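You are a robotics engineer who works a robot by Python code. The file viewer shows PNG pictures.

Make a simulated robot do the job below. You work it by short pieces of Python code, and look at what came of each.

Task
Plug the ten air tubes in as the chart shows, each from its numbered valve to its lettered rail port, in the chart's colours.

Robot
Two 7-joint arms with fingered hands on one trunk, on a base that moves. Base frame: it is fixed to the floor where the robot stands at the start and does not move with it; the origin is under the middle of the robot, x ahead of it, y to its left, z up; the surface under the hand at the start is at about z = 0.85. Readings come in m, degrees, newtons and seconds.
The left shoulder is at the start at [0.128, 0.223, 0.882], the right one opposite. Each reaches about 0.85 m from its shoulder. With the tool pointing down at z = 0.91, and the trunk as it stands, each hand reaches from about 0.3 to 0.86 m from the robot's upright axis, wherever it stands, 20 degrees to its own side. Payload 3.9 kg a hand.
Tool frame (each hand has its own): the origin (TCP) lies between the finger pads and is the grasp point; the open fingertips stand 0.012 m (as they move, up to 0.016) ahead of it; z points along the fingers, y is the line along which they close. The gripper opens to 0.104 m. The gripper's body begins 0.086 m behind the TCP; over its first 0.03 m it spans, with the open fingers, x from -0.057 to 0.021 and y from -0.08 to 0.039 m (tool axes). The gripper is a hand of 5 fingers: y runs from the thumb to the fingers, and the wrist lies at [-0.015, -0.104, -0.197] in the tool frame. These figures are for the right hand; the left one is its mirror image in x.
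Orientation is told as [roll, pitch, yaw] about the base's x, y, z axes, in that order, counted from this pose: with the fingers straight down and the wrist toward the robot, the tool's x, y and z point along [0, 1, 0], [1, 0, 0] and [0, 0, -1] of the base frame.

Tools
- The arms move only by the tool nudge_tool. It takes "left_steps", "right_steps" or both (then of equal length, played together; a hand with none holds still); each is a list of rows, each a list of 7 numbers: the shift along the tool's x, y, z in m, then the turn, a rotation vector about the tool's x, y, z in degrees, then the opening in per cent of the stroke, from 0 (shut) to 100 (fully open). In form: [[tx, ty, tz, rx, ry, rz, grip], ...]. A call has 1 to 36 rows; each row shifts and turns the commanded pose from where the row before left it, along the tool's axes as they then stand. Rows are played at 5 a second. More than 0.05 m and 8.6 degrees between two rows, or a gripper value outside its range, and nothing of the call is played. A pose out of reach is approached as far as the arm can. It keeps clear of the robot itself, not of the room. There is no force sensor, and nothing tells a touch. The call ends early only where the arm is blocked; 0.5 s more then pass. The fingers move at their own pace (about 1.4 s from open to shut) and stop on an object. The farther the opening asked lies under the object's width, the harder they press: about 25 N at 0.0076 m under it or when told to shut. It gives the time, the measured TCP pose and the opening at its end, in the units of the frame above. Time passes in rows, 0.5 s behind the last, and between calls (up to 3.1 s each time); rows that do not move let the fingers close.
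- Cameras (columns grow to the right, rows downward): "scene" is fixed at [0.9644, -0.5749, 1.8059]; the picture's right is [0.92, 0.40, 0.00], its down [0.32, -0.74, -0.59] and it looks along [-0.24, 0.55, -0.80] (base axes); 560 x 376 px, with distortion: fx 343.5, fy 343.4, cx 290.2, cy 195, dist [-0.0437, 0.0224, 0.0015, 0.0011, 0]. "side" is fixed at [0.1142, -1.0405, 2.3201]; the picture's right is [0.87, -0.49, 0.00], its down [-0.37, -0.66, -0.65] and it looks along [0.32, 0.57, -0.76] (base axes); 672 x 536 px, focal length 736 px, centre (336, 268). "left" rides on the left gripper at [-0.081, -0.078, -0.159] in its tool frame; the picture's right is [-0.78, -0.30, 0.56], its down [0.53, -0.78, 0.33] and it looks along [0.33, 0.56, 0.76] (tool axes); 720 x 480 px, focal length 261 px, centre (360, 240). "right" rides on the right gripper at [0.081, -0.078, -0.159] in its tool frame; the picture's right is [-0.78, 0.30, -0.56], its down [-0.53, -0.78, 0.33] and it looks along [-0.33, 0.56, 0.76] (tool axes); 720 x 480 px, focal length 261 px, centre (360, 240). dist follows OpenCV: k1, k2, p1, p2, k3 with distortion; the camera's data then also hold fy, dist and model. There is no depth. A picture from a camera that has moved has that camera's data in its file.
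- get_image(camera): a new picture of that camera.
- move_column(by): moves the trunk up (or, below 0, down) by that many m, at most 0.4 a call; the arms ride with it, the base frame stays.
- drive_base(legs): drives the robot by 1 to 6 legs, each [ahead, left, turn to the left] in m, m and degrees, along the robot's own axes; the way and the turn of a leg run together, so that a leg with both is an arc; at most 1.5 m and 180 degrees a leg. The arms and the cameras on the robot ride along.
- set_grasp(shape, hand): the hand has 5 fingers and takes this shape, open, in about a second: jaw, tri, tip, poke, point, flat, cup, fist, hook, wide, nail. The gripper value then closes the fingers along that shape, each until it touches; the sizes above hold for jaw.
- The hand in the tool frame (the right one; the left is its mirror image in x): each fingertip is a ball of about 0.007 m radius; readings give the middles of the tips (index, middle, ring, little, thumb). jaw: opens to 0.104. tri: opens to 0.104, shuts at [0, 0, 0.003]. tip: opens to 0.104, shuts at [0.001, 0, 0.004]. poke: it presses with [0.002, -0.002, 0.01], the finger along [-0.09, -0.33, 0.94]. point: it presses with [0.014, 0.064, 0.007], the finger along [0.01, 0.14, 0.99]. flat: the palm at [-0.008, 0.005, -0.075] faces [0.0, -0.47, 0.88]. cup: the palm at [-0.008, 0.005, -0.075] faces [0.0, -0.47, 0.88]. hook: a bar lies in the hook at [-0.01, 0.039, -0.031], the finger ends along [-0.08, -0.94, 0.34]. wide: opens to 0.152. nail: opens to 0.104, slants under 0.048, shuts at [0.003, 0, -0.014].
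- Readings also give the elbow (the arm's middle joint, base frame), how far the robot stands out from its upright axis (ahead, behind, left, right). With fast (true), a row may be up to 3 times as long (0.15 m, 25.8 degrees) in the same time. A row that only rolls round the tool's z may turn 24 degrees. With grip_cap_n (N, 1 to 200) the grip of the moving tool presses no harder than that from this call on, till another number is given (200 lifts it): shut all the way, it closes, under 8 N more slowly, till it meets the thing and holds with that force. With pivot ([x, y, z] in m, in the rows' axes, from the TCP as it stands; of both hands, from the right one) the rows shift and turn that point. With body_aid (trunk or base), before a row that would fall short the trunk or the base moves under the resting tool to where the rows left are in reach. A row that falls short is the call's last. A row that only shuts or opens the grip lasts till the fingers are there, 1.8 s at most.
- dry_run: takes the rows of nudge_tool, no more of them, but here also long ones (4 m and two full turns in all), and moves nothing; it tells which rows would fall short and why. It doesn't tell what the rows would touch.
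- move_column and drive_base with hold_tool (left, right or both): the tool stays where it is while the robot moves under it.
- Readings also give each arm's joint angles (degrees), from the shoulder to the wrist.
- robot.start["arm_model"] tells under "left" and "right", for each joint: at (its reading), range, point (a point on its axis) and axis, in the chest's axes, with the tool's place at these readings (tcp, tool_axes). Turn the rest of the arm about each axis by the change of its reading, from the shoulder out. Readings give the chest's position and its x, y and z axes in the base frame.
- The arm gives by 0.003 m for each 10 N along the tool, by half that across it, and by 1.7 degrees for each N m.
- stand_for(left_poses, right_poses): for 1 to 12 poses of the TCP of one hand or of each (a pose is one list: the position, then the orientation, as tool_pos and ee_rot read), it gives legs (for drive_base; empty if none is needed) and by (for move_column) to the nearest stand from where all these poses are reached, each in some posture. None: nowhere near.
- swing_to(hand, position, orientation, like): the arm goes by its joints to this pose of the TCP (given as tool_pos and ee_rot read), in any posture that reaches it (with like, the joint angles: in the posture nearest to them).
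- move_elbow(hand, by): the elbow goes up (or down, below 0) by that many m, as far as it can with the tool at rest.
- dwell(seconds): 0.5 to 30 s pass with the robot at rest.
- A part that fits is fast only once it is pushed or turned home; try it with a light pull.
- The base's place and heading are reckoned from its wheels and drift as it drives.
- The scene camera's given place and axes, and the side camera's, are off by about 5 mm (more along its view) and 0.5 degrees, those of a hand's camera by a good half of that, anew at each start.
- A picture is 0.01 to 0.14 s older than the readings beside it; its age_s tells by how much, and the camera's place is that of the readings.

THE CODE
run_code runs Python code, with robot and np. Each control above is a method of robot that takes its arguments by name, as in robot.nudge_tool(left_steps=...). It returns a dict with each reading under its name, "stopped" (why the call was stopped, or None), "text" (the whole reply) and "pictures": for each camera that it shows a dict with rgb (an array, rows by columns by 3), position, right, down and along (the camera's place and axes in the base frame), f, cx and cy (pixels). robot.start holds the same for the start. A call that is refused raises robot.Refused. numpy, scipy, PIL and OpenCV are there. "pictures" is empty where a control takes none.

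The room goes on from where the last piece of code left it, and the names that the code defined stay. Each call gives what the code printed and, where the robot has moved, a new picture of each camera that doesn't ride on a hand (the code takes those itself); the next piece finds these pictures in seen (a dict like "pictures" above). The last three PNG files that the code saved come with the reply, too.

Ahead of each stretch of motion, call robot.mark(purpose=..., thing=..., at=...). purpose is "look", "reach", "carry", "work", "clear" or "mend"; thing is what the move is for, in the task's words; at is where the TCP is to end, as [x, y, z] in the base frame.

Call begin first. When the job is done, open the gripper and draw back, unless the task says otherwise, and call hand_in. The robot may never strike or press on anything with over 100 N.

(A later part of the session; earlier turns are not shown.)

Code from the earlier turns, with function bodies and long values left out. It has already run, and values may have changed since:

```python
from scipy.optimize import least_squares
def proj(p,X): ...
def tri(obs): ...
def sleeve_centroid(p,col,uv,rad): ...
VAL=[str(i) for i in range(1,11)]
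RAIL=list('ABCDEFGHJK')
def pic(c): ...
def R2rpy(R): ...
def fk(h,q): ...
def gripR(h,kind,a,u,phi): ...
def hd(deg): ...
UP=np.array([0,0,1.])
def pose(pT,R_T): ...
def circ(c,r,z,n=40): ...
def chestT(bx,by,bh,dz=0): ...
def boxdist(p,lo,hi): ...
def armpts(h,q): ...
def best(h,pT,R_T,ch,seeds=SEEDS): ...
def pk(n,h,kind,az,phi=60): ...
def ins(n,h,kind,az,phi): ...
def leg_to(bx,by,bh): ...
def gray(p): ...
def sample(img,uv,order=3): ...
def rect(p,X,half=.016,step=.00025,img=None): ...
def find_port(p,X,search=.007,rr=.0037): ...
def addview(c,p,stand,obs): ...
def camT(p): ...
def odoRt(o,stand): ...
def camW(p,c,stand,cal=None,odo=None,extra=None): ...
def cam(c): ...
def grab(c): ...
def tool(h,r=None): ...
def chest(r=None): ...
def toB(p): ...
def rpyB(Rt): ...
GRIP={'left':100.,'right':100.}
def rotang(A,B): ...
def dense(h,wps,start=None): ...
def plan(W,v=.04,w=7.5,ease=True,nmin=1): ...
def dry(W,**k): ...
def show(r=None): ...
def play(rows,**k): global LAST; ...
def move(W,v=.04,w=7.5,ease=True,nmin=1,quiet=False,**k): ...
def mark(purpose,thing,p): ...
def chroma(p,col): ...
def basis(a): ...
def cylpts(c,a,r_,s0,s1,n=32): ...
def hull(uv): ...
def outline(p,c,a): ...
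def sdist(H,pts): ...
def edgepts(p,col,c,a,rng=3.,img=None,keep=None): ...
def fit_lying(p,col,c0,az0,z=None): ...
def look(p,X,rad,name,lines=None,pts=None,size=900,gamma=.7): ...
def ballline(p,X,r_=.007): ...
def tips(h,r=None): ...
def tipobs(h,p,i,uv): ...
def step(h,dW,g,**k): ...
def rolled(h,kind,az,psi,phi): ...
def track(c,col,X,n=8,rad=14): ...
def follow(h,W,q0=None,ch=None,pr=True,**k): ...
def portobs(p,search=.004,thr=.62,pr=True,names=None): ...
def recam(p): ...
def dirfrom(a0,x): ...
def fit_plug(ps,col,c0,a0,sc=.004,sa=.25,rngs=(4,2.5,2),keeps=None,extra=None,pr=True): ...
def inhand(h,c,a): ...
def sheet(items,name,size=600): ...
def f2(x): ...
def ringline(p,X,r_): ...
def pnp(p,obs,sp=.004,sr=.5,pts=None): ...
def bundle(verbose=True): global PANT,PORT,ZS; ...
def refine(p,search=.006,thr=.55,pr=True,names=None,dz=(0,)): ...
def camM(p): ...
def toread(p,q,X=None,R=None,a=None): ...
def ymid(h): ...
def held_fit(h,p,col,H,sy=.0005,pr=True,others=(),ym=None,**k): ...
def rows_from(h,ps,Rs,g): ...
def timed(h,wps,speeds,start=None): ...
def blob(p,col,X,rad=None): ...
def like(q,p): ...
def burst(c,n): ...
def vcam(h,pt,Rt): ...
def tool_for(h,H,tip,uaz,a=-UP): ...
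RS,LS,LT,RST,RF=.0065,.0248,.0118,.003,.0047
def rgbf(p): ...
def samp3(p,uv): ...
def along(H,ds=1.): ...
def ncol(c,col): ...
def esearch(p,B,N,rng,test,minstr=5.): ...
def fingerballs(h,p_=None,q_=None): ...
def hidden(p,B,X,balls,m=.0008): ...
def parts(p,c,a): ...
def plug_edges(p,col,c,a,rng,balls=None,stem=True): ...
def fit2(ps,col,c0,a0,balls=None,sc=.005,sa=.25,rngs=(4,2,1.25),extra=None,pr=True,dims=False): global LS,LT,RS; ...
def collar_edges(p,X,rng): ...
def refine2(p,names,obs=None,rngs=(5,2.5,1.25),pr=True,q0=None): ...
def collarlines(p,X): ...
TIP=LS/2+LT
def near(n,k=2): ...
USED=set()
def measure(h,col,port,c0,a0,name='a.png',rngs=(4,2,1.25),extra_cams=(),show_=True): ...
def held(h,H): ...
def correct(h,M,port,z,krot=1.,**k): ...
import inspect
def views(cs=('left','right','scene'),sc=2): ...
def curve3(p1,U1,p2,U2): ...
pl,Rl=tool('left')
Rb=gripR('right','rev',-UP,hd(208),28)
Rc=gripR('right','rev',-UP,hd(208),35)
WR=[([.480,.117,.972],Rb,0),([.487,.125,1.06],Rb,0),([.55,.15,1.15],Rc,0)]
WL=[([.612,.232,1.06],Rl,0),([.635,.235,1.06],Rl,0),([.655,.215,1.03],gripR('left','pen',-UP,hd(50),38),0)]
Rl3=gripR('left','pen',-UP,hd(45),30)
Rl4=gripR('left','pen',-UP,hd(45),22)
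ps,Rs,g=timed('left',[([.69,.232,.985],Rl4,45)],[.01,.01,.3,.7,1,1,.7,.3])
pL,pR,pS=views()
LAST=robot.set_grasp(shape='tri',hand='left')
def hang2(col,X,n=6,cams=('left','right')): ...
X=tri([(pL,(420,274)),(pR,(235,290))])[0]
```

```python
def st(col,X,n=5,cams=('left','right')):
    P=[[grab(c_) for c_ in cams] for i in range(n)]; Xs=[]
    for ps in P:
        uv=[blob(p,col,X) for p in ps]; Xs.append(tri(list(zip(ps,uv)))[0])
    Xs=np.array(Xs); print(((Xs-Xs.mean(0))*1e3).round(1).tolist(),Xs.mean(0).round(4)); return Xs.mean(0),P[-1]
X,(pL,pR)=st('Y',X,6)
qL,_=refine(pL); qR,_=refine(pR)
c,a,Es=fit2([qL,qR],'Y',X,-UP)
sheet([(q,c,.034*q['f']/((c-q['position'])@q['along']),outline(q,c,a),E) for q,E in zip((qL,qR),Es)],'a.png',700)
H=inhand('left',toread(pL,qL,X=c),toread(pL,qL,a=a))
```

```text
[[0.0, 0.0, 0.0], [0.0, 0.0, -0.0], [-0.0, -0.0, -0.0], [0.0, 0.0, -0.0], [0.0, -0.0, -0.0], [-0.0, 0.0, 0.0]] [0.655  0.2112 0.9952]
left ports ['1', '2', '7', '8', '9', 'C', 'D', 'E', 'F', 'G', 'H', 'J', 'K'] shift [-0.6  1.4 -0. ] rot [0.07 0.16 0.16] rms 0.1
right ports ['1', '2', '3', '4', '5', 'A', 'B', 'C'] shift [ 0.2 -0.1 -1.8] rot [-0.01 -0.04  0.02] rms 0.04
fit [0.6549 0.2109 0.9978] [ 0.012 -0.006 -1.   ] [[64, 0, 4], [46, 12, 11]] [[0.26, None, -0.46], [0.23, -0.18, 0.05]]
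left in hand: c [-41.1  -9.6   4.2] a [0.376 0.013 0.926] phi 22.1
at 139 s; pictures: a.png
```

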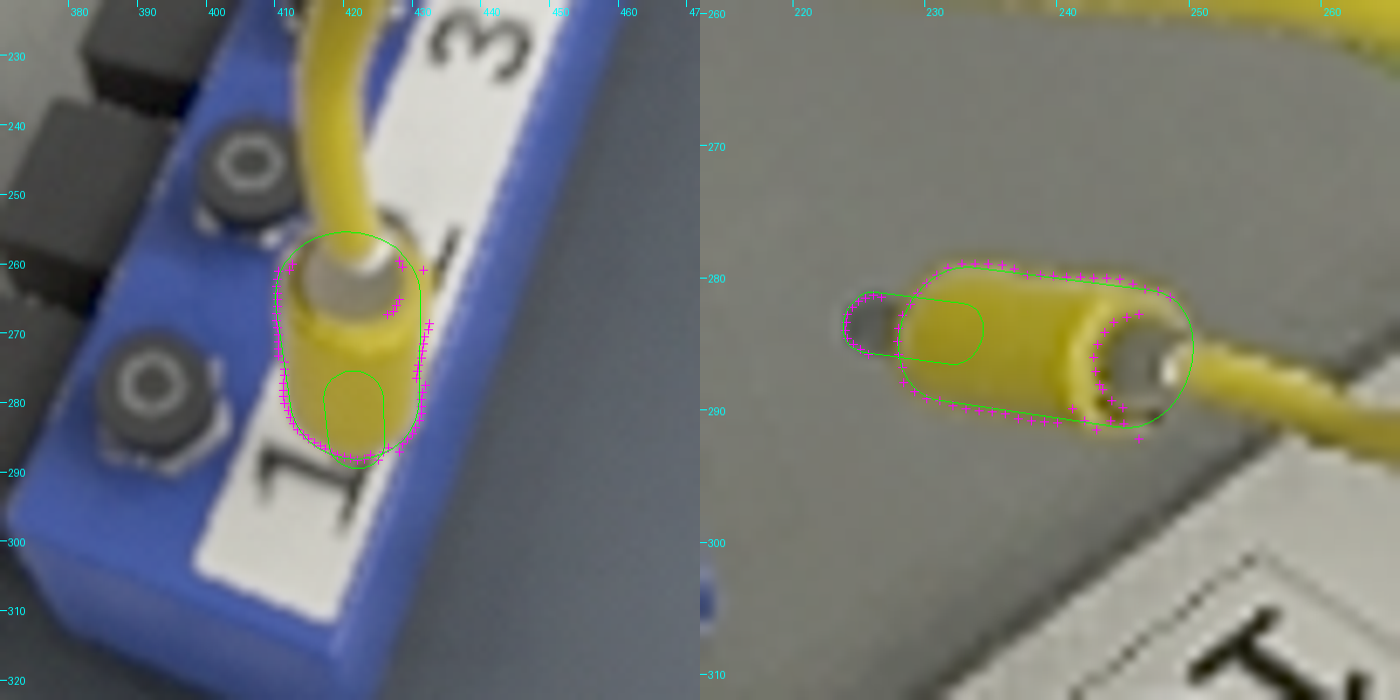

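```python
cr=toread(pL,qL,X=c); pl,Rl=tool('left')
p1=cr+UP*.002-Rl@np.array([0,.0015,.004])
mark('reach','yellow tube, plug for valve 1',p1)
ps,Rs,g=timed('left',[(p1,Rl,30)],[.4,.8,1,1,.8,.4])
play({'left':rows_from('left',ps,Rs,[85,70,55,42,30,30])}); show(); print(LAST['left_fingertips'])
def stereo(h,col,c0,a0,rngs=(4,2,1.25),skip=(),name='a.png',balls=True):
    o='left' if h=='right' else 'right'; p1_,p2_=grab(h),grab(o)
    Q=[refine(p,dz=(0,-.003),pr=False,names=[n for n in VAL+RAIL if n not in USED and n not in skip])[0] for p in(p1_,p2_)]
    c,a,Es=fit2(Q,col,c0,a0,fingerballs(h,p1_,Q[0]) if balls else None,rngs=rngs)
    H=inhand(h,toread(p1_,Q[0],X=c),toread(p1_,Q[0],a=a))
    T_=[toread(Q[0],p1_,X=x) for x in tips(h)[[0,1,4]]]
    if name: sheet([(q,c,.034*q['f']/((c-q['position'])@q['along']),outline(q,c,a)+[ballline(q,x) for x in T_],E) for q,E in zip(Q,Es)],name,800)
    return dict(c=c,a=a,H=H,err=None,p=p1_,q=Q[0],Q=Q)
M=stereo('left','Y',c,a)
```

```text
left: p [0.6548 0.2131 1.0026] open 0.0312 q [84.2, 22.1, -78.4, 59.7, 115.2, -70.4, -26.0] elbow [0.348 0.417 1.163]
right: p [0.6035 0.163  1.1931] open 0.0 q [120.4, 33.2, -96.9, 101.9, 107.6, -45.4, -39.0] elbow [ 0.533 -0.277  1.337]
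t 140.8 stopped None chest z 1.1997
[[-0.008, 0.0226, 0.0038], [0.0088, 0.0218, 0.0044], [0.0247, -0.0069, -0.0562], [0.0365, -0.0077, -0.0614], [-0.0008, -0.0222, 0.0026]]
fit [0.6552 0.2097 0.9975] [ 0.007  0.009 -1.   ] [[47, 0, 5], [47, 12, 10]] [[-0.0, None, -0.92], [0.17, -0.19, -0.32]]
left in hand: c [-0.   2.2  6.1] a [ 0.384 -0.004  0.923] phi 22.6
at 141 s; pictures: scene, side, a.png
```

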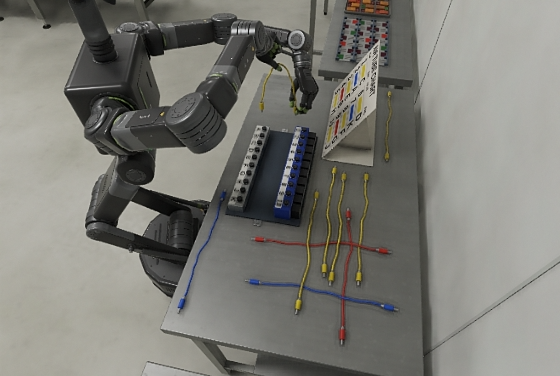

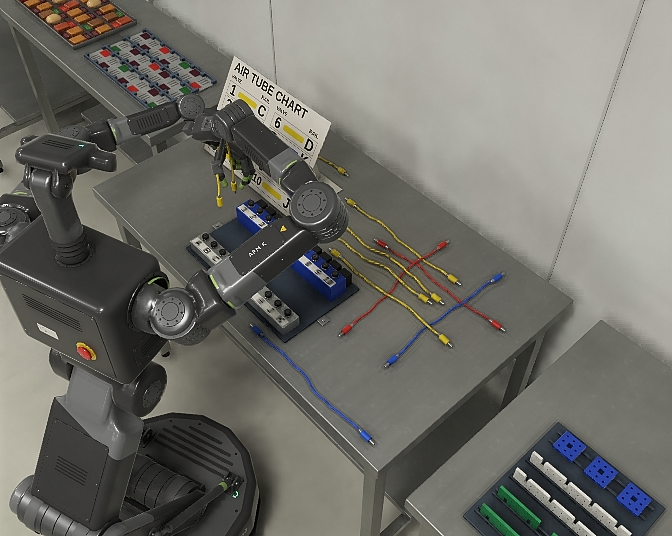

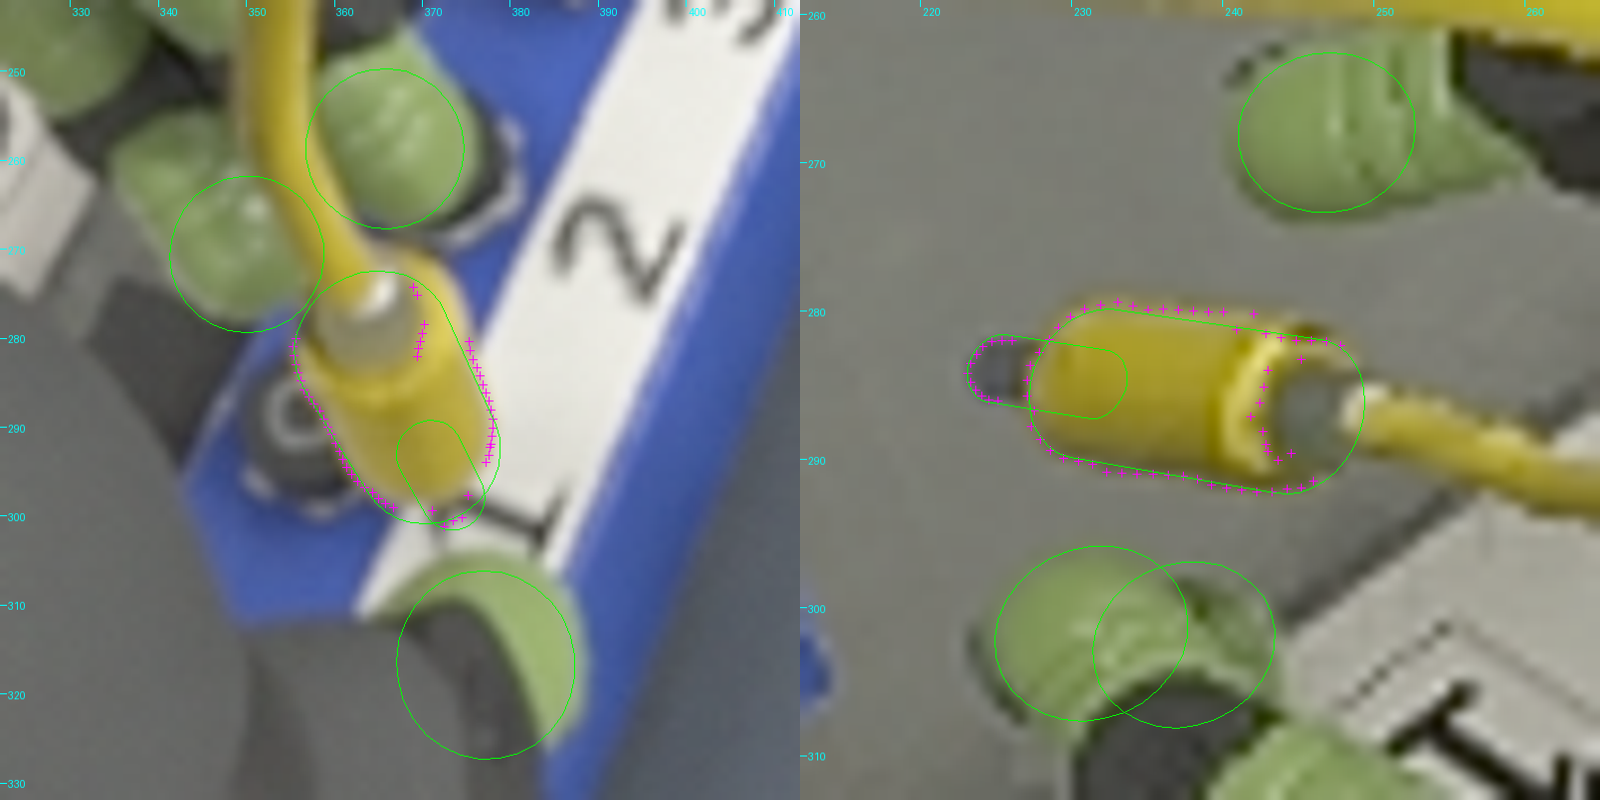

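```python
play({'left':[[0,0,0,0,0,0,0]]},grip_cap_n=20); show(); print(LAST['left_fingertips'])
M=stereo('left','Y',M['c'],M['a'],rngs=(5,3,2,1.25))
```

```text
left: p [0.6549 0.2128 1.0028] open 0.0075 q [84.2, 22.1, -78.4, 59.7, 115.2, -70.4, -26.0] elbow [0.346 0.413 1.165]
right: p [0.6034 0.163  1.1931] open 0.0 q [120.4, 33.2, -96.9, 101.9, 107.6, -45.4, -39.0] elbow [ 0.533 -0.277  1.337]
t 142.7 stopped None chest z 1.1997
[[-0.0091, 0.008, 0.0038], [0.0085, 0.0093, 0.0029], [0.0245, -0.0071, -0.0576], [0.0362, -0.0079, -0.0634], [0.0007, -0.0115, 0.0036]]
fit [0.6565 0.2096 0.9976] [-0.104  0.018 -0.994] [[20, 0, 9], [30, 14, 5]] [[-0.06, None, -0.14], [0.1, -0.05, -0.06]]
left in hand: c [0.9 2.8 5.7] a [ 0.313 -0.09   0.945] phi 18.3
at 143 s; pictures: scene, side, a.png
```

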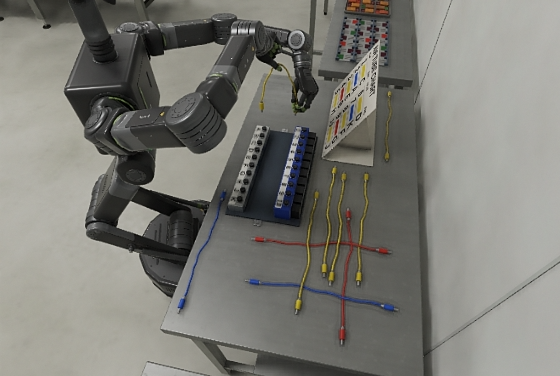

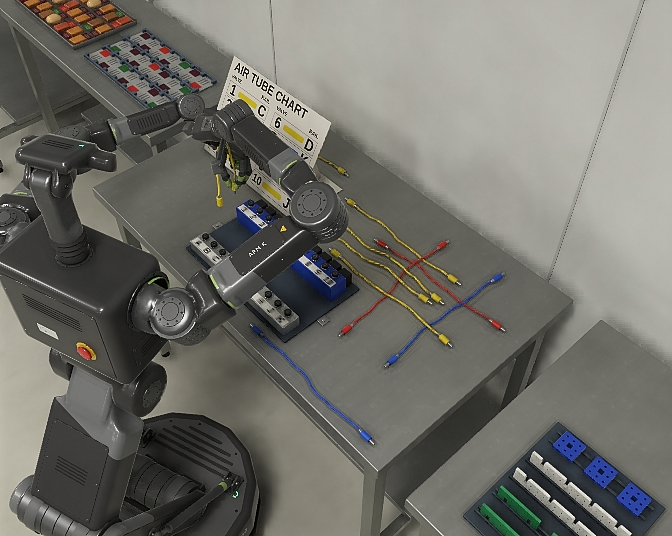

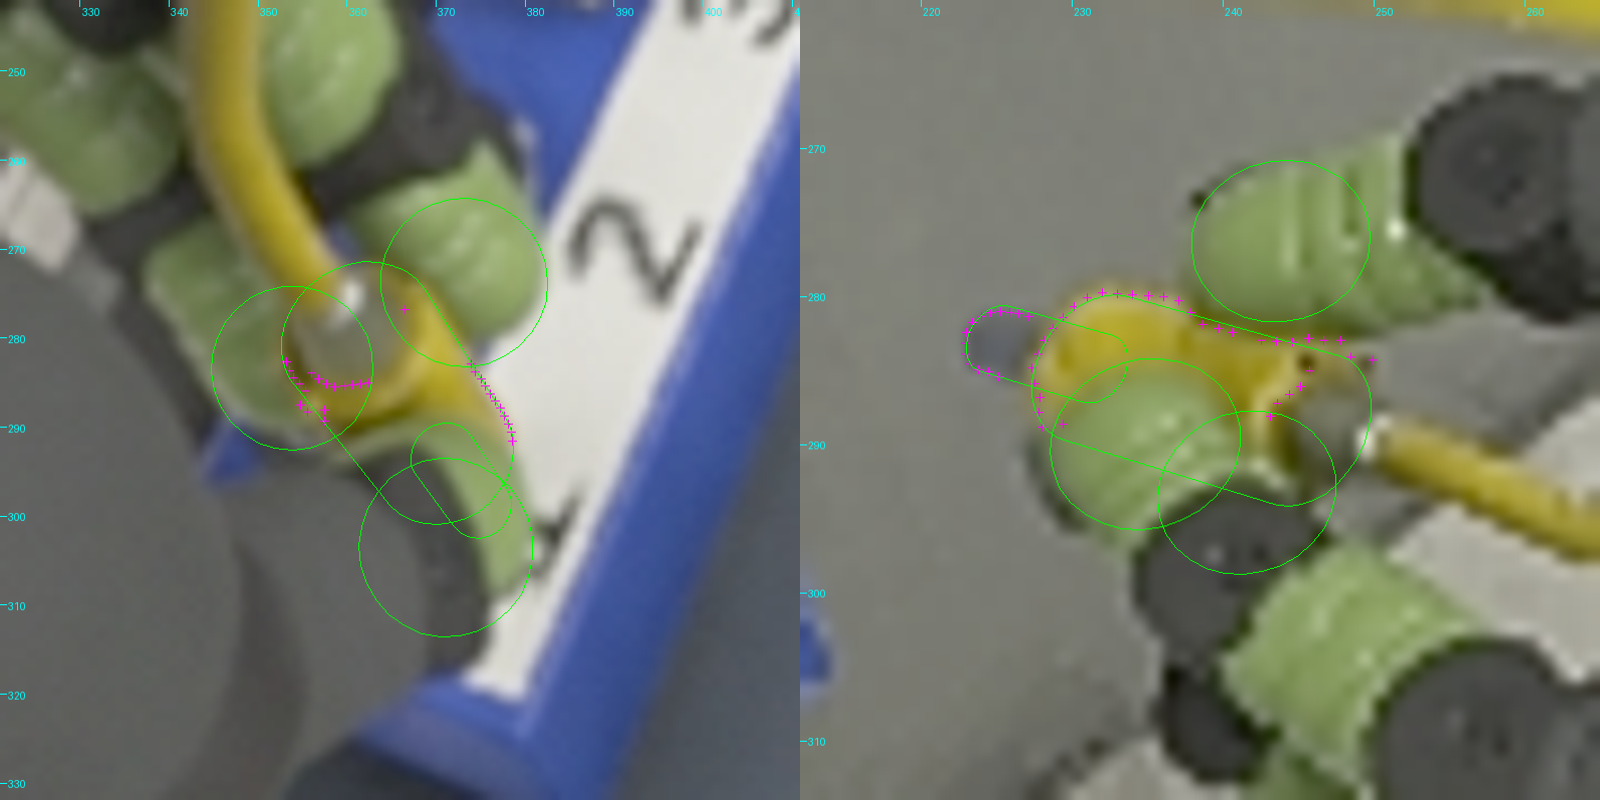

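```python
w=correct('left',M,'1',.005); pr,Rr_=tool('right')
mark('carry','yellow tube to valve 1',w[0])
move({'left':[(w[0]+UP*.02,w[1],0),w],'right':[(pr+[.015,-.01,-.045],Rr_,0),(pr+[.02,-.012,-.07],Rr_,0)]},v=.016,w=4); show()
c0,a0=held('left',M['H']); M=measure('left','Y','1',c0,a0)
```

```text
left 6 rows; off [ 0.5 -1.5  1.5] 0.37
right 6 rows; off [ 0.9  1.3 -0. ] 0.0
left: p [0.6905 0.198  0.9607] open 0.0047 q [80.1, 17.2, -78.3, 52.2, 114.8, -63.8, -35.1] elbow [0.362 0.39  1.14 ]
right: p [0.6243 0.1523 1.1231] open 0.0 q [113.6, 36.2, -101.0, 104.9, 100.7, -39.0, -40.0] elbow [ 0.545 -0.29   1.296]
t 144.7 stopped None chest z 1.1988
fit [0.6919 0.1953 0.9542] [-0.087 -0.028 -0.996] [[17, 8, 9], [19, 17, 5]] [[0.03, -0.17, -0.22], [0.31, -0.05, 0.14]]
left in hand: c [0.3 2.4 6.4] a [ 0.226 -0.125  0.966] phi 13.2
tip - port [-2.5 -1.4  5.1] tilt 5.2 cam shifts [[0.5, 0.6, -0.6], [-0.6, -0.0, -1.2]] open 0.0047
at 145 s; pictures: scene, side, a.png
```

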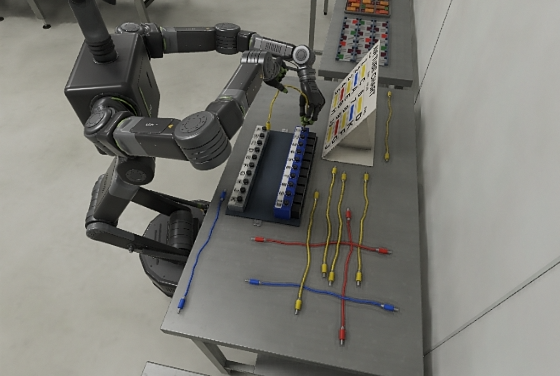

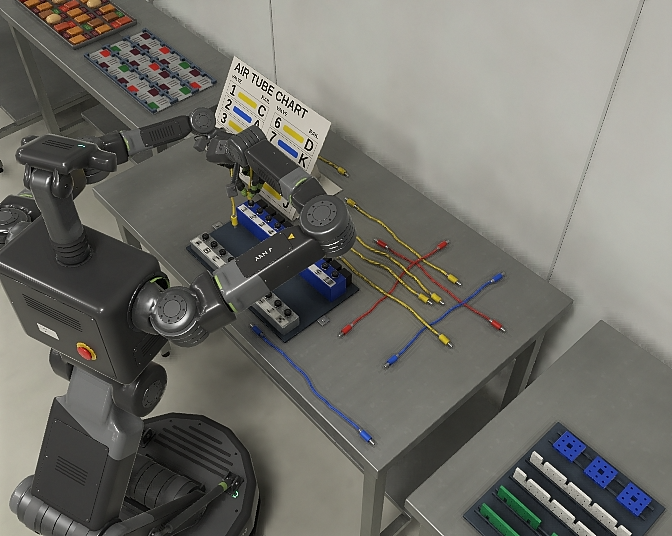

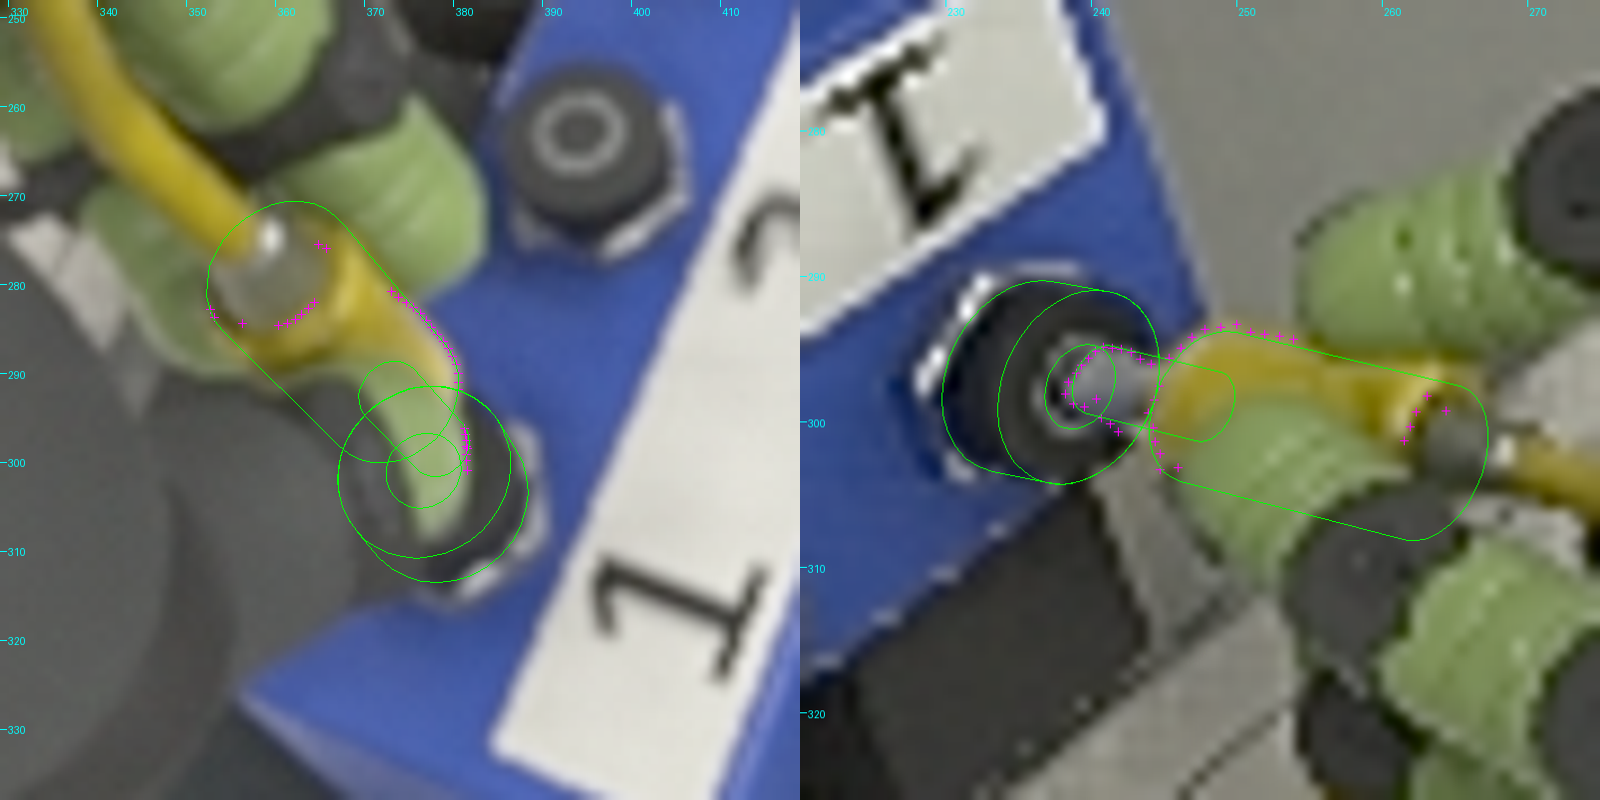

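```python
print(LAST['left_fingertips'])
def fingerballs(h,p_=None,q_=None):
    f=np.array(LAST[h+'_fingertips']); s=1 if h=='right' else -1; pt,Rt=tool(h); L=[]; t=f[4]
    chains=[[(t,.0082),(t+[0,-.002,-.011],.0086),(t+[0,-.005,-.023],.009),(t+[.002*s,-.012,-.043],.0097)]]
    for i in(0,1):
        if f[i,2]>-.02: chains.append([(f[i],.0074),(f[i]+[.001*s,.011,-.014],.008),(f[i]+[.002*s,.022,-.032],.0088)])
    for ch_ in chains:
        for (a,ra),(b,rb) in zip(ch_[:-1],ch_[1:]):
            for t in(0,.33,.66): L.append([*(pt+Rt@(np.array(a)*(1-t)+np.array(b)*t)),ra*(1-t)+rb*t])
    L=np.array(L)
    if p_ is not None: L[:,:3]=[toread(q_,p_,X=x) for x in L[:,:3]]
    return L
M=measure('left','Y','1',toread(M['p'],M['q'],X=M['c']),M['a'],show_=False)
w=correct('left',M,'1',.001,krot=.8)
mark('work','yellow tube into valve 1',w[0]-UP*.013)
move({'left':[w]},nmin=2); 
c0,a0=held('left',M['H']); M=measure('left','Y','1',c0,a0); print(LAST['left_fingertips'])
```

```text
[[-0.0091, 0.008, 0.0038], [0.0088, 0.0105, 0.0043], [0.0246, -0.0047, -0.0652], [0.0366, -0.0047, -0.0707], [-0.0002, -0.0086, 0.0016]]
fit [0.691  0.1956 0.9546] [-0.056 -0.054 -0.997] [[13, 7, 2], [18, 17, 6]] [[0.06, -0.53, -0.79], [0.04, 0.01, -0.12]]
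left in hand: c [-0.2  1.6  6. ] a [ 0.232 -0.086  0.969] phi 13.5
tip - port [-2.6 -1.8  5.5] tilt 4.5 cam shifts [[0.5, 0.6, -0.6], [-0.5, -0.0, -1.2]] open 0.0047
left 2 rows; off [0.4 1.9 0.1] 0.51
fit [0.6929 0.1964 0.9502] [-0.06  -0.027 -0.998] [[15, 11, 15], [20, 16, 3]] [[-0.06, 0.01, 0.07], [0.0, 0.09, -0.07]]
left in hand: c [-0.4  3.6  8.4] a [ 0.196 -0.111  0.974] phi 11.4
tip - port [-0.8 -0.4  1.1] tilt 3.7 cam shifts [[-0.2, 1.0, 1.5], [-0.5, -0.1, -1.3]] open 0.0042
[[-0.0093, 0.0074, 0.004], [0.0074, 0.0115, 0.0038], [0.0246, -0.0047, -0.0652], [0.0366, -0.0047, -0.0707], [0.0007, -0.0101, 0.0021]]
at 146 s; pictures: scene, side, a.png
```

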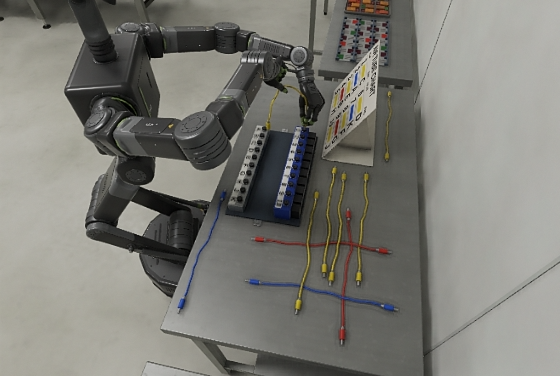

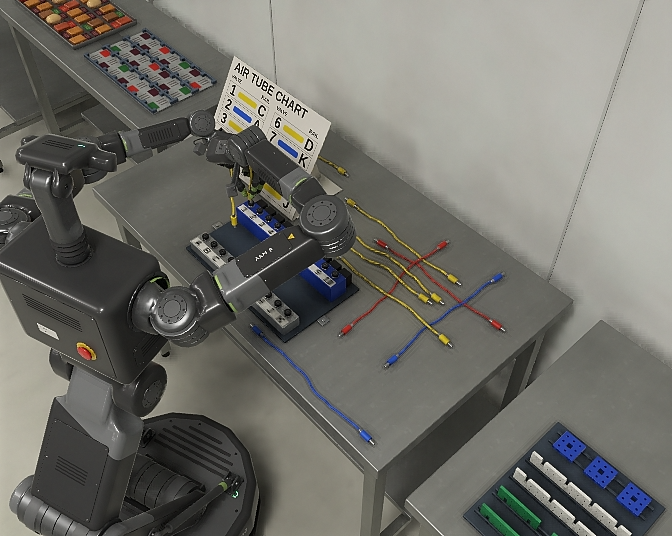

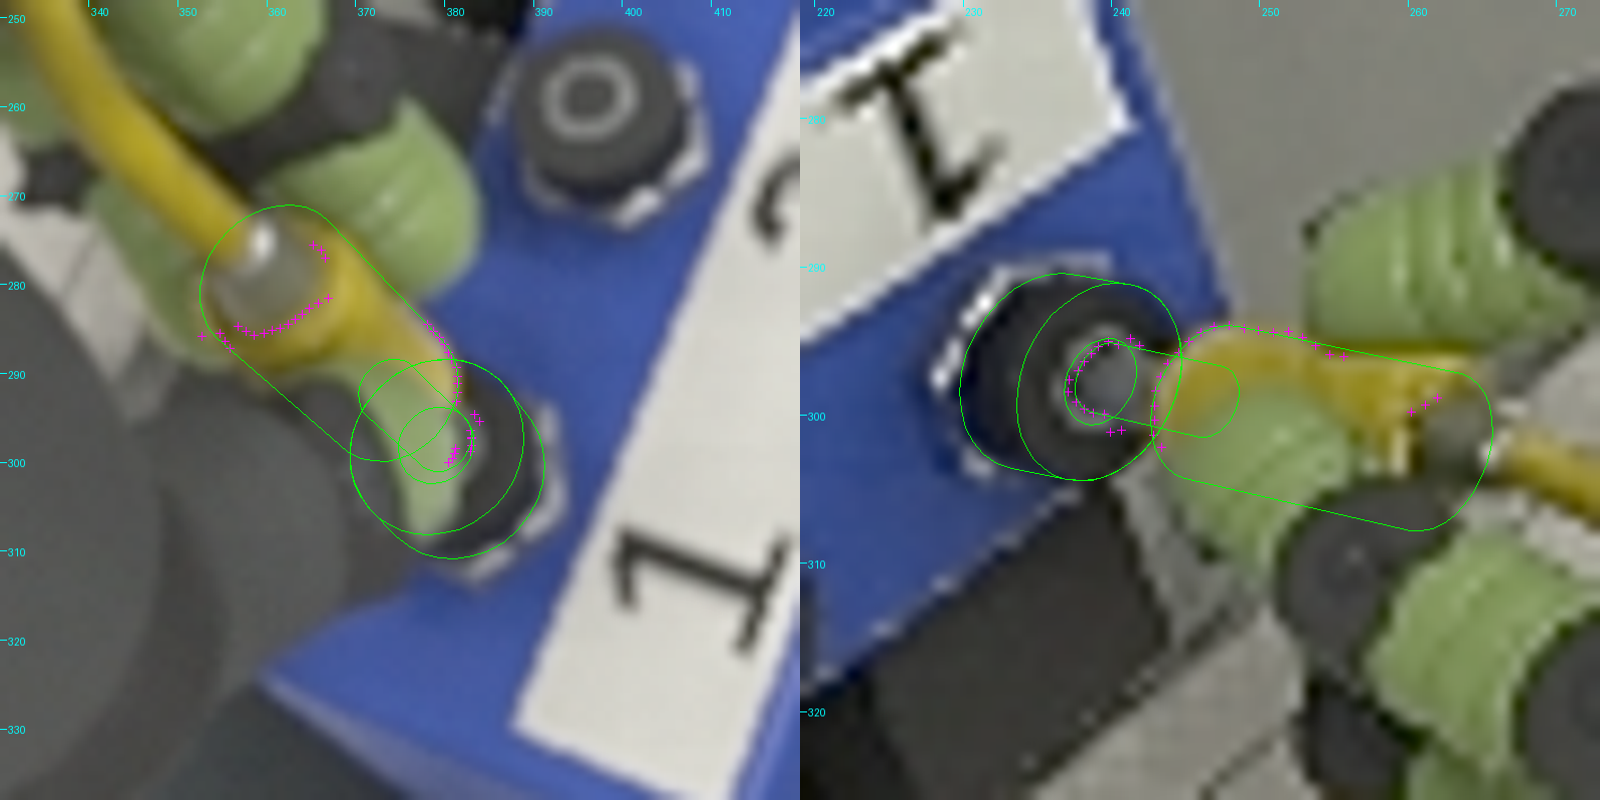

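```python
w=correct('left',M,'1',-.005,krot=.6); p_before=tool('left')[0]
move({'left':[w]},nmin=3); print('asked',((w[0]-p_before)*1e3).round(1),'went',((tool('left')[0]-p_before)*1e3).round(1))
c0,a0=held('left',M['H']); M=measure('left','Y','1',c0,a0); print(LAST['left_fingertips'])
```

```text
left 3 rows; off [ 0.3 -2.   1.1] 0.61
asked [-0.4 -0.1 -6. ] went [-0.1 -2.1 -4.9]
fit [0.6927 0.1955 0.9472] [-0.049  0.054 -0.997] [[13, 12, 2], [14, 13, 3]] [[0.03, -0.01, 0.09], [-0.05, -0.06, -0.53]]
left in hand: c [0.3 2.1 5. ] a [ 0.222 -0.177  0.959] phi 13.0
tip - port [-0.7  0.8 -2. ] tilt 4.2 cam shifts [[-0.6, -0.1, 0.3], [-0.5, -0.2, -1.2]] open 0.0033
[[-0.0093, 0.0074, 0.004], [0.0102, 0.0098, 0.0041], [0.0246, -0.0047, -0.0652], [0.0366, -0.0047, -0.0707], [0.0009, -0.0079, 0.0014]]
at 147 s; pictures: scene, side, a.png
```

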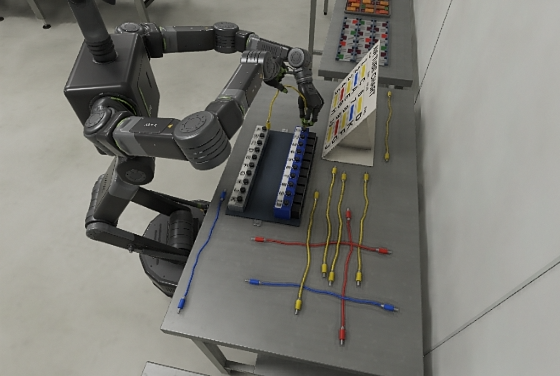

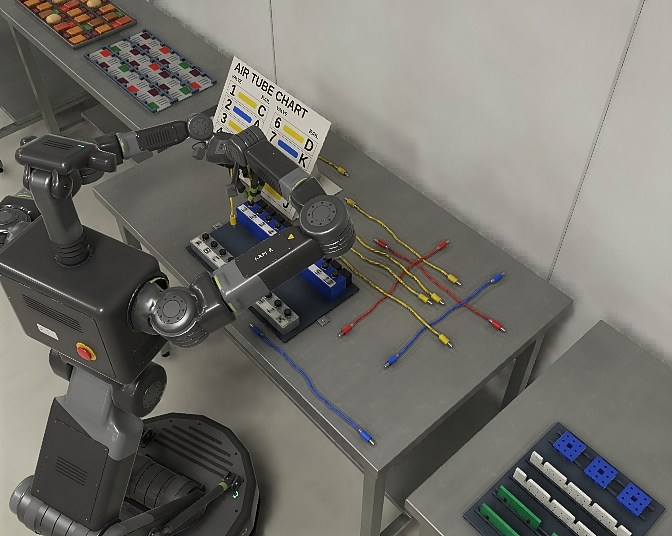

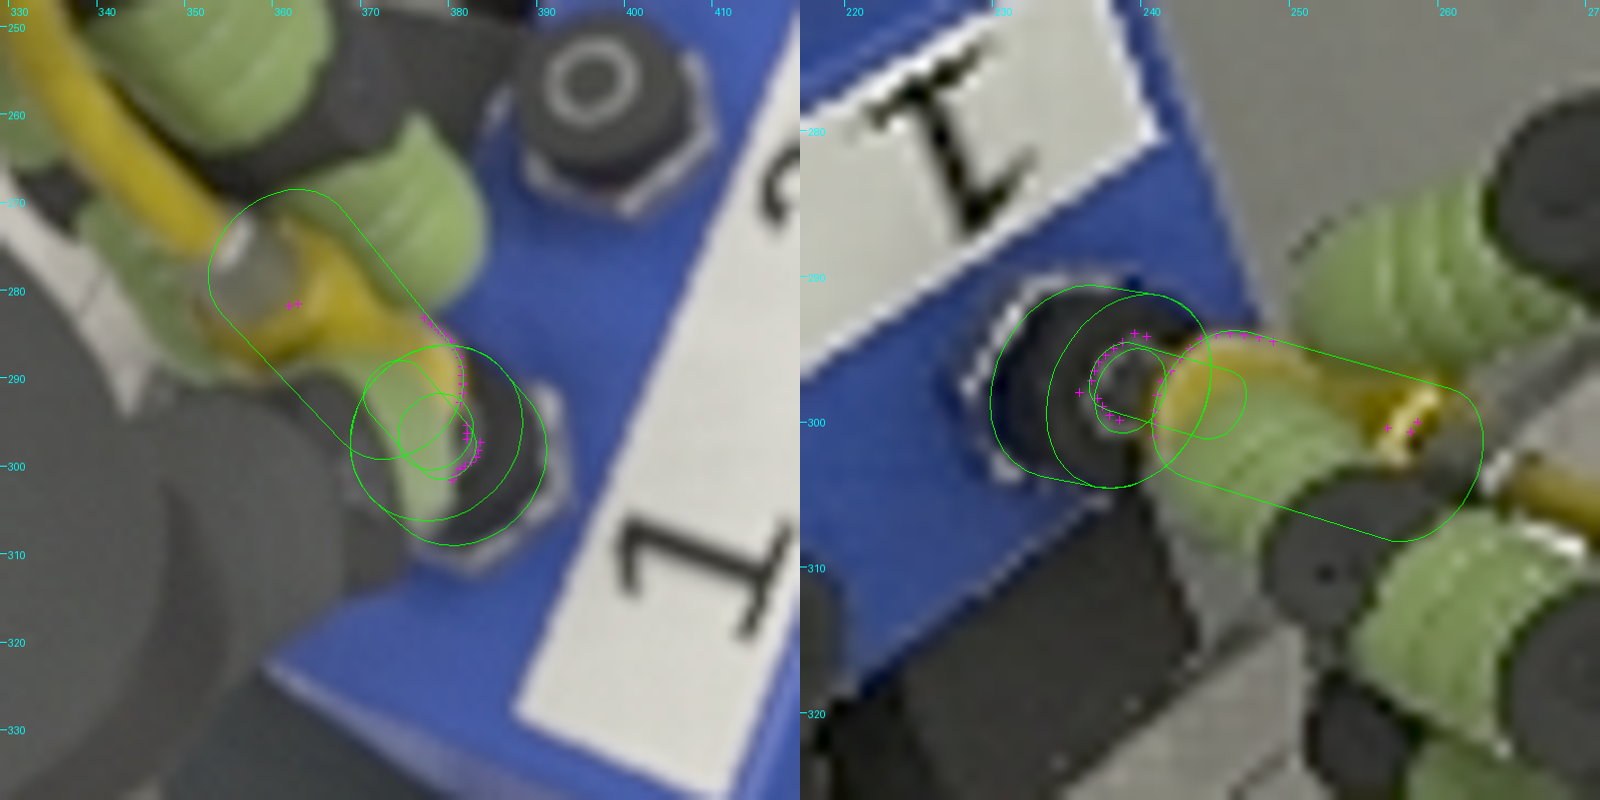

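```python
qL,qR=M['Q']
for U in([(354.6,276.5),(263.6,303.3)],):
    Xf,e=tri(list(zip((qL,qR),U))); print(Xf-PORT['1'],e)
d=PORT['1']-UP*.003-Xf; L_=np.linalg.norm(d); a1=d/L_; print(a1,L_,np.degrees(np.arccos(-a1[2])))
c1=PORT['1']-UP*.003-a1*TIP
def ferr(q,c,a): return [hull(proj(q,np.r_[cylpts(c,a,RF,-LS/2,-LS/2,16),cylpts(c,a,.0036,-LS/2-.009,-LS/2-.009,16)]))]
print(RF,RST)
sheet([(q,c1,.03*q['f']/((c1-q['position'])@q['along']),outline(q,c1,a1)+ferr(q,c1,a1),None) for q in (qL,qR)],'a.png',800)
inhand('left',toread(M['p'],qL,X=c1),toread(M['p'],qL,a=a1))
```

```text
[0.0028 0.0014 0.0398] [0.0145 0.0079 0.0176 0.023 ]
[-0.0663 -0.0337 -0.9972] 0.04289234485459486 4.264545593036511
0.0047 0.003
left in hand: c [2.3 1.8 5.6] a [ 0.15  -0.127  0.98 ] phi 8.7
at 147 s; pictures: a.png
```

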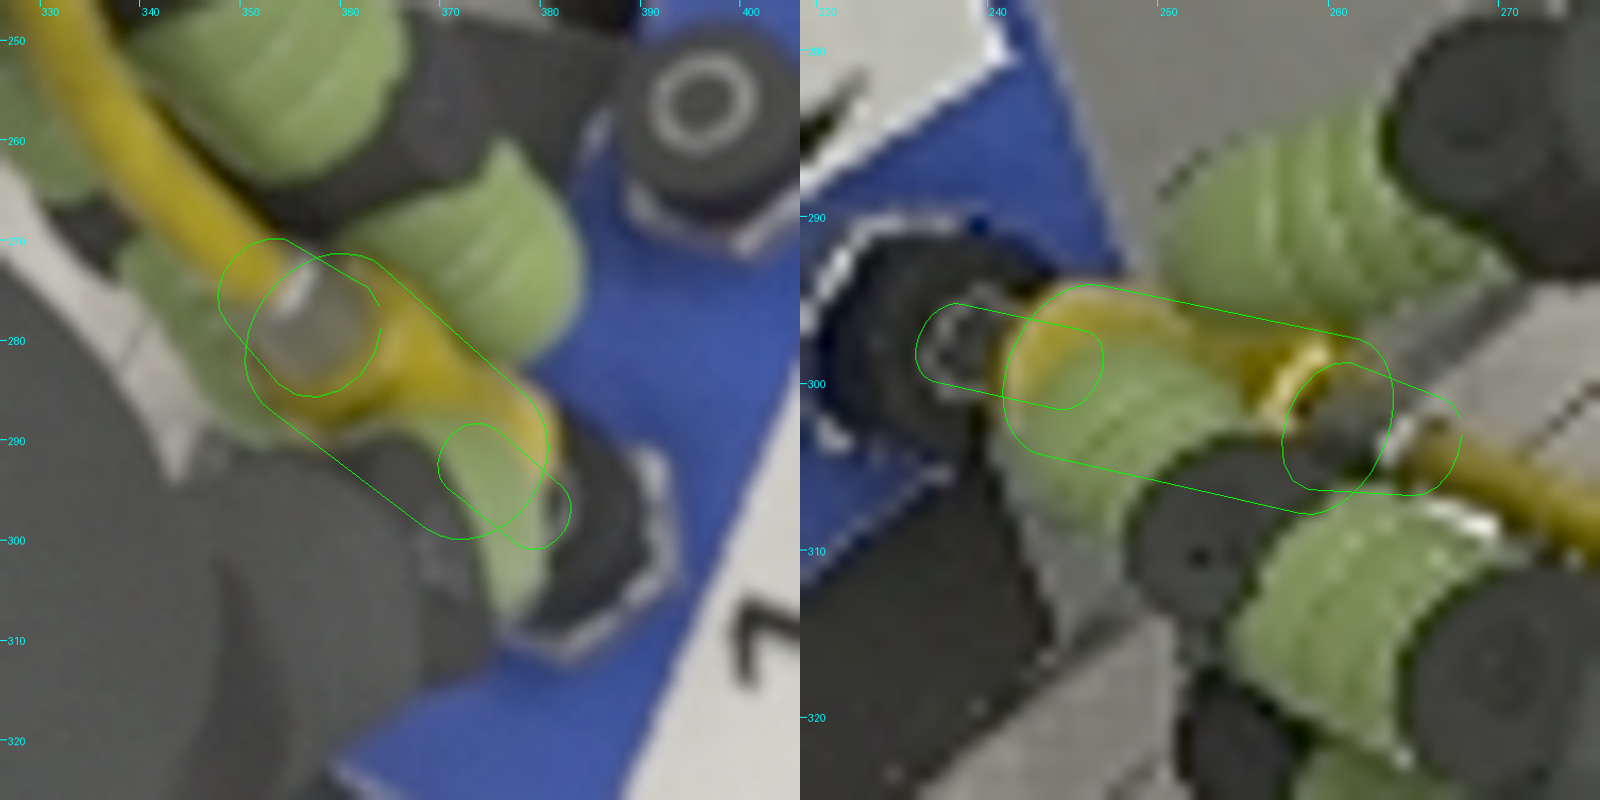

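```python
pb,Rb_=tool('left'); d=np.array([-.0016,-.0008,-.007])
play({'left':[step('left',d*[.6,.6,.3],0),step('left',d*[.4,.4,.35],0),step('left',d*[0,0,.35],0)]},grip_cap_n=25)
print('asked',d*1e3,'went',((tool('left')[0]-pb)*1e3).round(1),LAST['left_opening'],LAST['left_fingertips'])
pL,pR=grab('left'),grab('right'); nm=[n for n in VAL+RAIL if n!='1']
qL=refine(pL,names=nm)[0]; qR=refine(pR,names=nm)[0]
cs=PORT['1']+UP*LS/2
sheet([(q,cs,.03*q['f']/((cs-q['position'])@q['along']),outline(q,cs,-UP)[:1]+collarlines(q,PORT['1']),None) for q in (qL,qR)],'a.png',800)
```

```text
asked [-1.6 -0.8 -7. ] went [-3.4 -1.4 -3.9] 0.0024 [[-0.0059, -0.0007, 0.0015], [0.0044, 0.0138, 0.0045], [0.0246, -0.0047, -0.0652], [0.0366, -0.0047, -0.0707], [0.0028, -0.0078, 0.0022]]
left ports ['2', '3', '4', '5', '6', '7', '8', '9', 'A', 'B', 'C', 'D', 'E', 'F', 'G', 'H', 'J', 'K'] shift [0.  1.2 0. ] rot [0.01 0.09 0.12] rms 0.05
right ports ['2', '3', '4', '5', '6', 'A', 'B', 'C', 'D'] shift [-1.  -0.2 -1.3] rot [-0.03 -0.03  0.06] rms 0.02
at 149 s; pictures: scene, side, a.png
```

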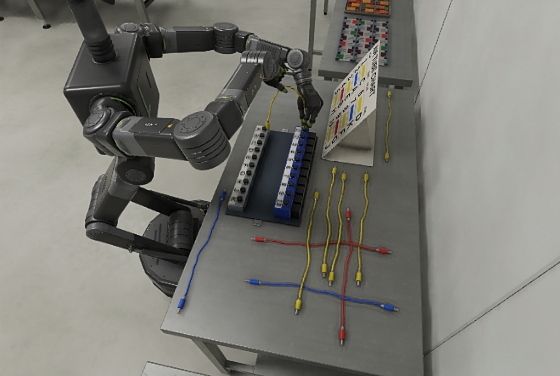

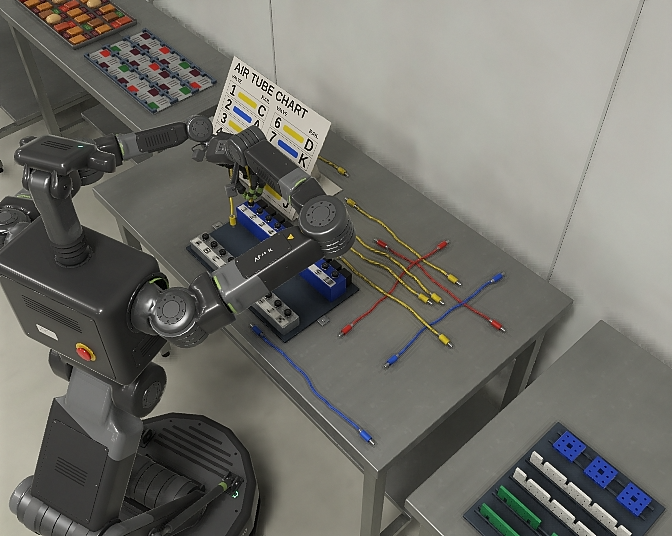

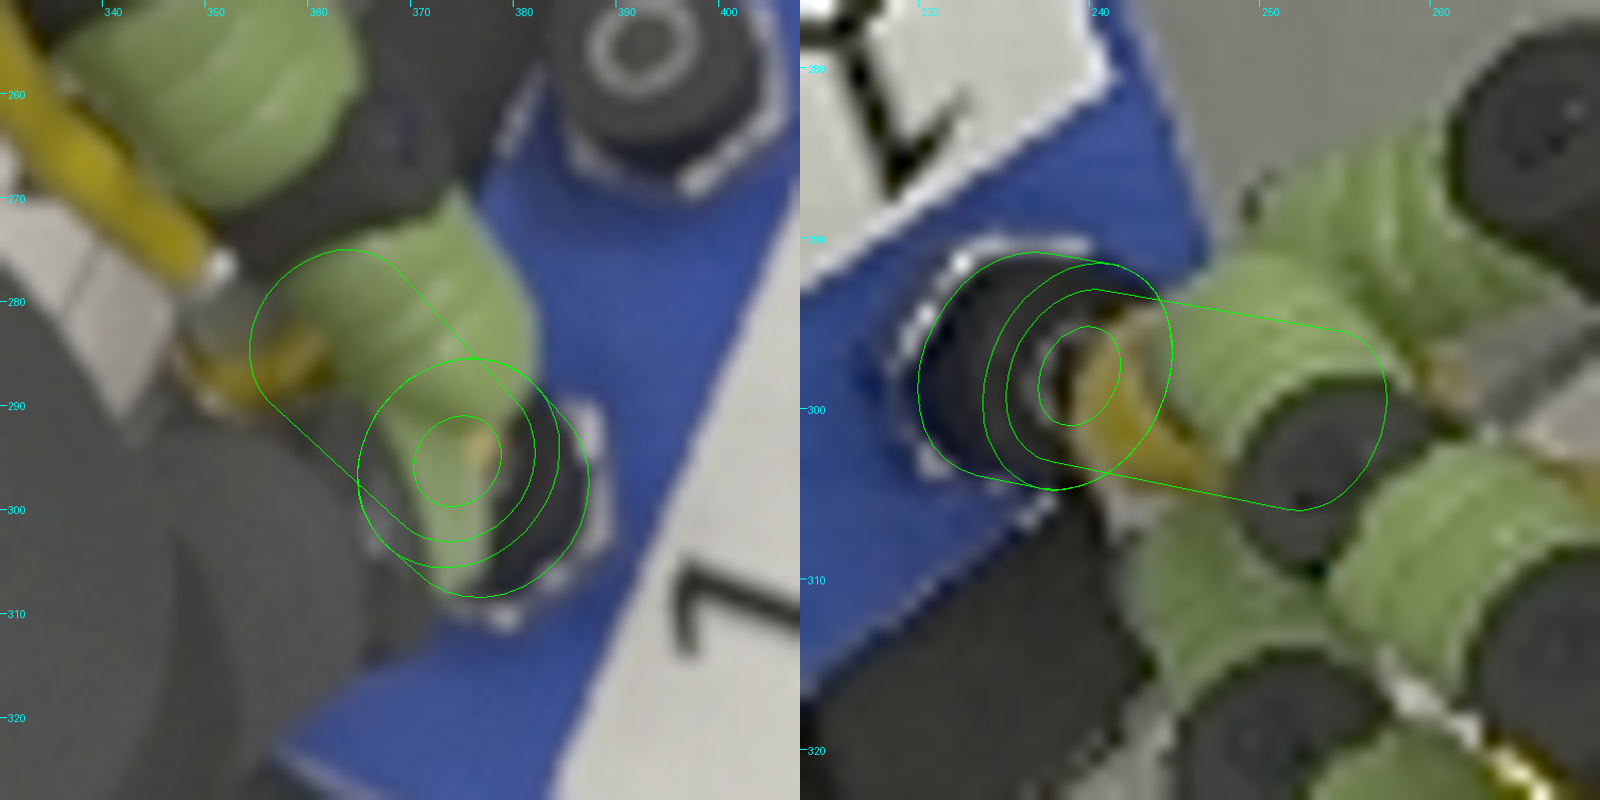

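```python
def ptsfit(items,c0,a0,extra=None):
    """items: (camera, kind, points); kinds: 'sleeve' outline points, 'top' centre of the ferrule's top"""
    def f(x):
        c,a=c0+x[:3],dirfrom(a0,x[3:]); r=[]
        for q,k,U in items:
            U=np.array(U,float).reshape(-1,2)
            if k=='sleeve': r+=list(sdist(parts(q,c,a)[0],U)/.4)
            if k=='top': r+=list((proj(q,c-a*(LS/2+LF))[0]-U[0])/.5)
        return np.r_[r,x[:3]/.01,x[3:]/.5,extra(c,a) if extra else []]
    r=least_squares(f,np.zeros(5),x_scale=[.001]*3+[.05]*2); return c0+r.x[:3],dirfrom(a0,r.x[3:]),r.fun
LF=.0055
def mouth(port): 
    def g(c,a):
        t=(PORT[port][2]-.002-c[2])/a[2]; return ((c+a*t)-PORT[port])[:2]/.0008
    return g
c2,a2,res_=ptsfit([(qR,'sleeve',[(242.3,294.6),(239.4,298),(239.3,300.5),(241.5,303.6),(246,305.2)]),(qL,'sleeve',[(347.6,285),(350,289.8),(353.5,291.6)]),(qL,'top',[(350.5,277.3)])],c1,a1,mouth('1'))
print((c2+a2*TIP-PORT['1'])*1e3,a2,np.degrees(np.arccos(-a2[2])),res_.round(1))
H=inhand('left',toread(pL,qL,X=c2),toread(pL,qL,a=a2))
sheet([(q,c2,.03*q['f']/((c2-q['position'])@q['along']),outline(q,c2,a2),None) for q in (qL,qR)],'a.png',800)
sheet([(q,c2,.03*q['f']/((c2-q['position'])@q['along']),None,None) for q in (qL,qR)],'b.png',800)
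```

```text
[-0.6547  0.4253 -6.8896] [-0.1093 -0.0357 -0.9934] 6.6013633183832425 [-0.5  0.4 -0.4 -0.5  0.4 -1.1  1.6  0.2 -0.1  1.3  0.   0.  -0.4  0.   0.1 -0.1  0.8]
left in hand: c [4.9 3.8 5. ] a [ 0.115 -0.159  0.981] phi 6.7
at 149 s; pictures: a.png, b.png
```

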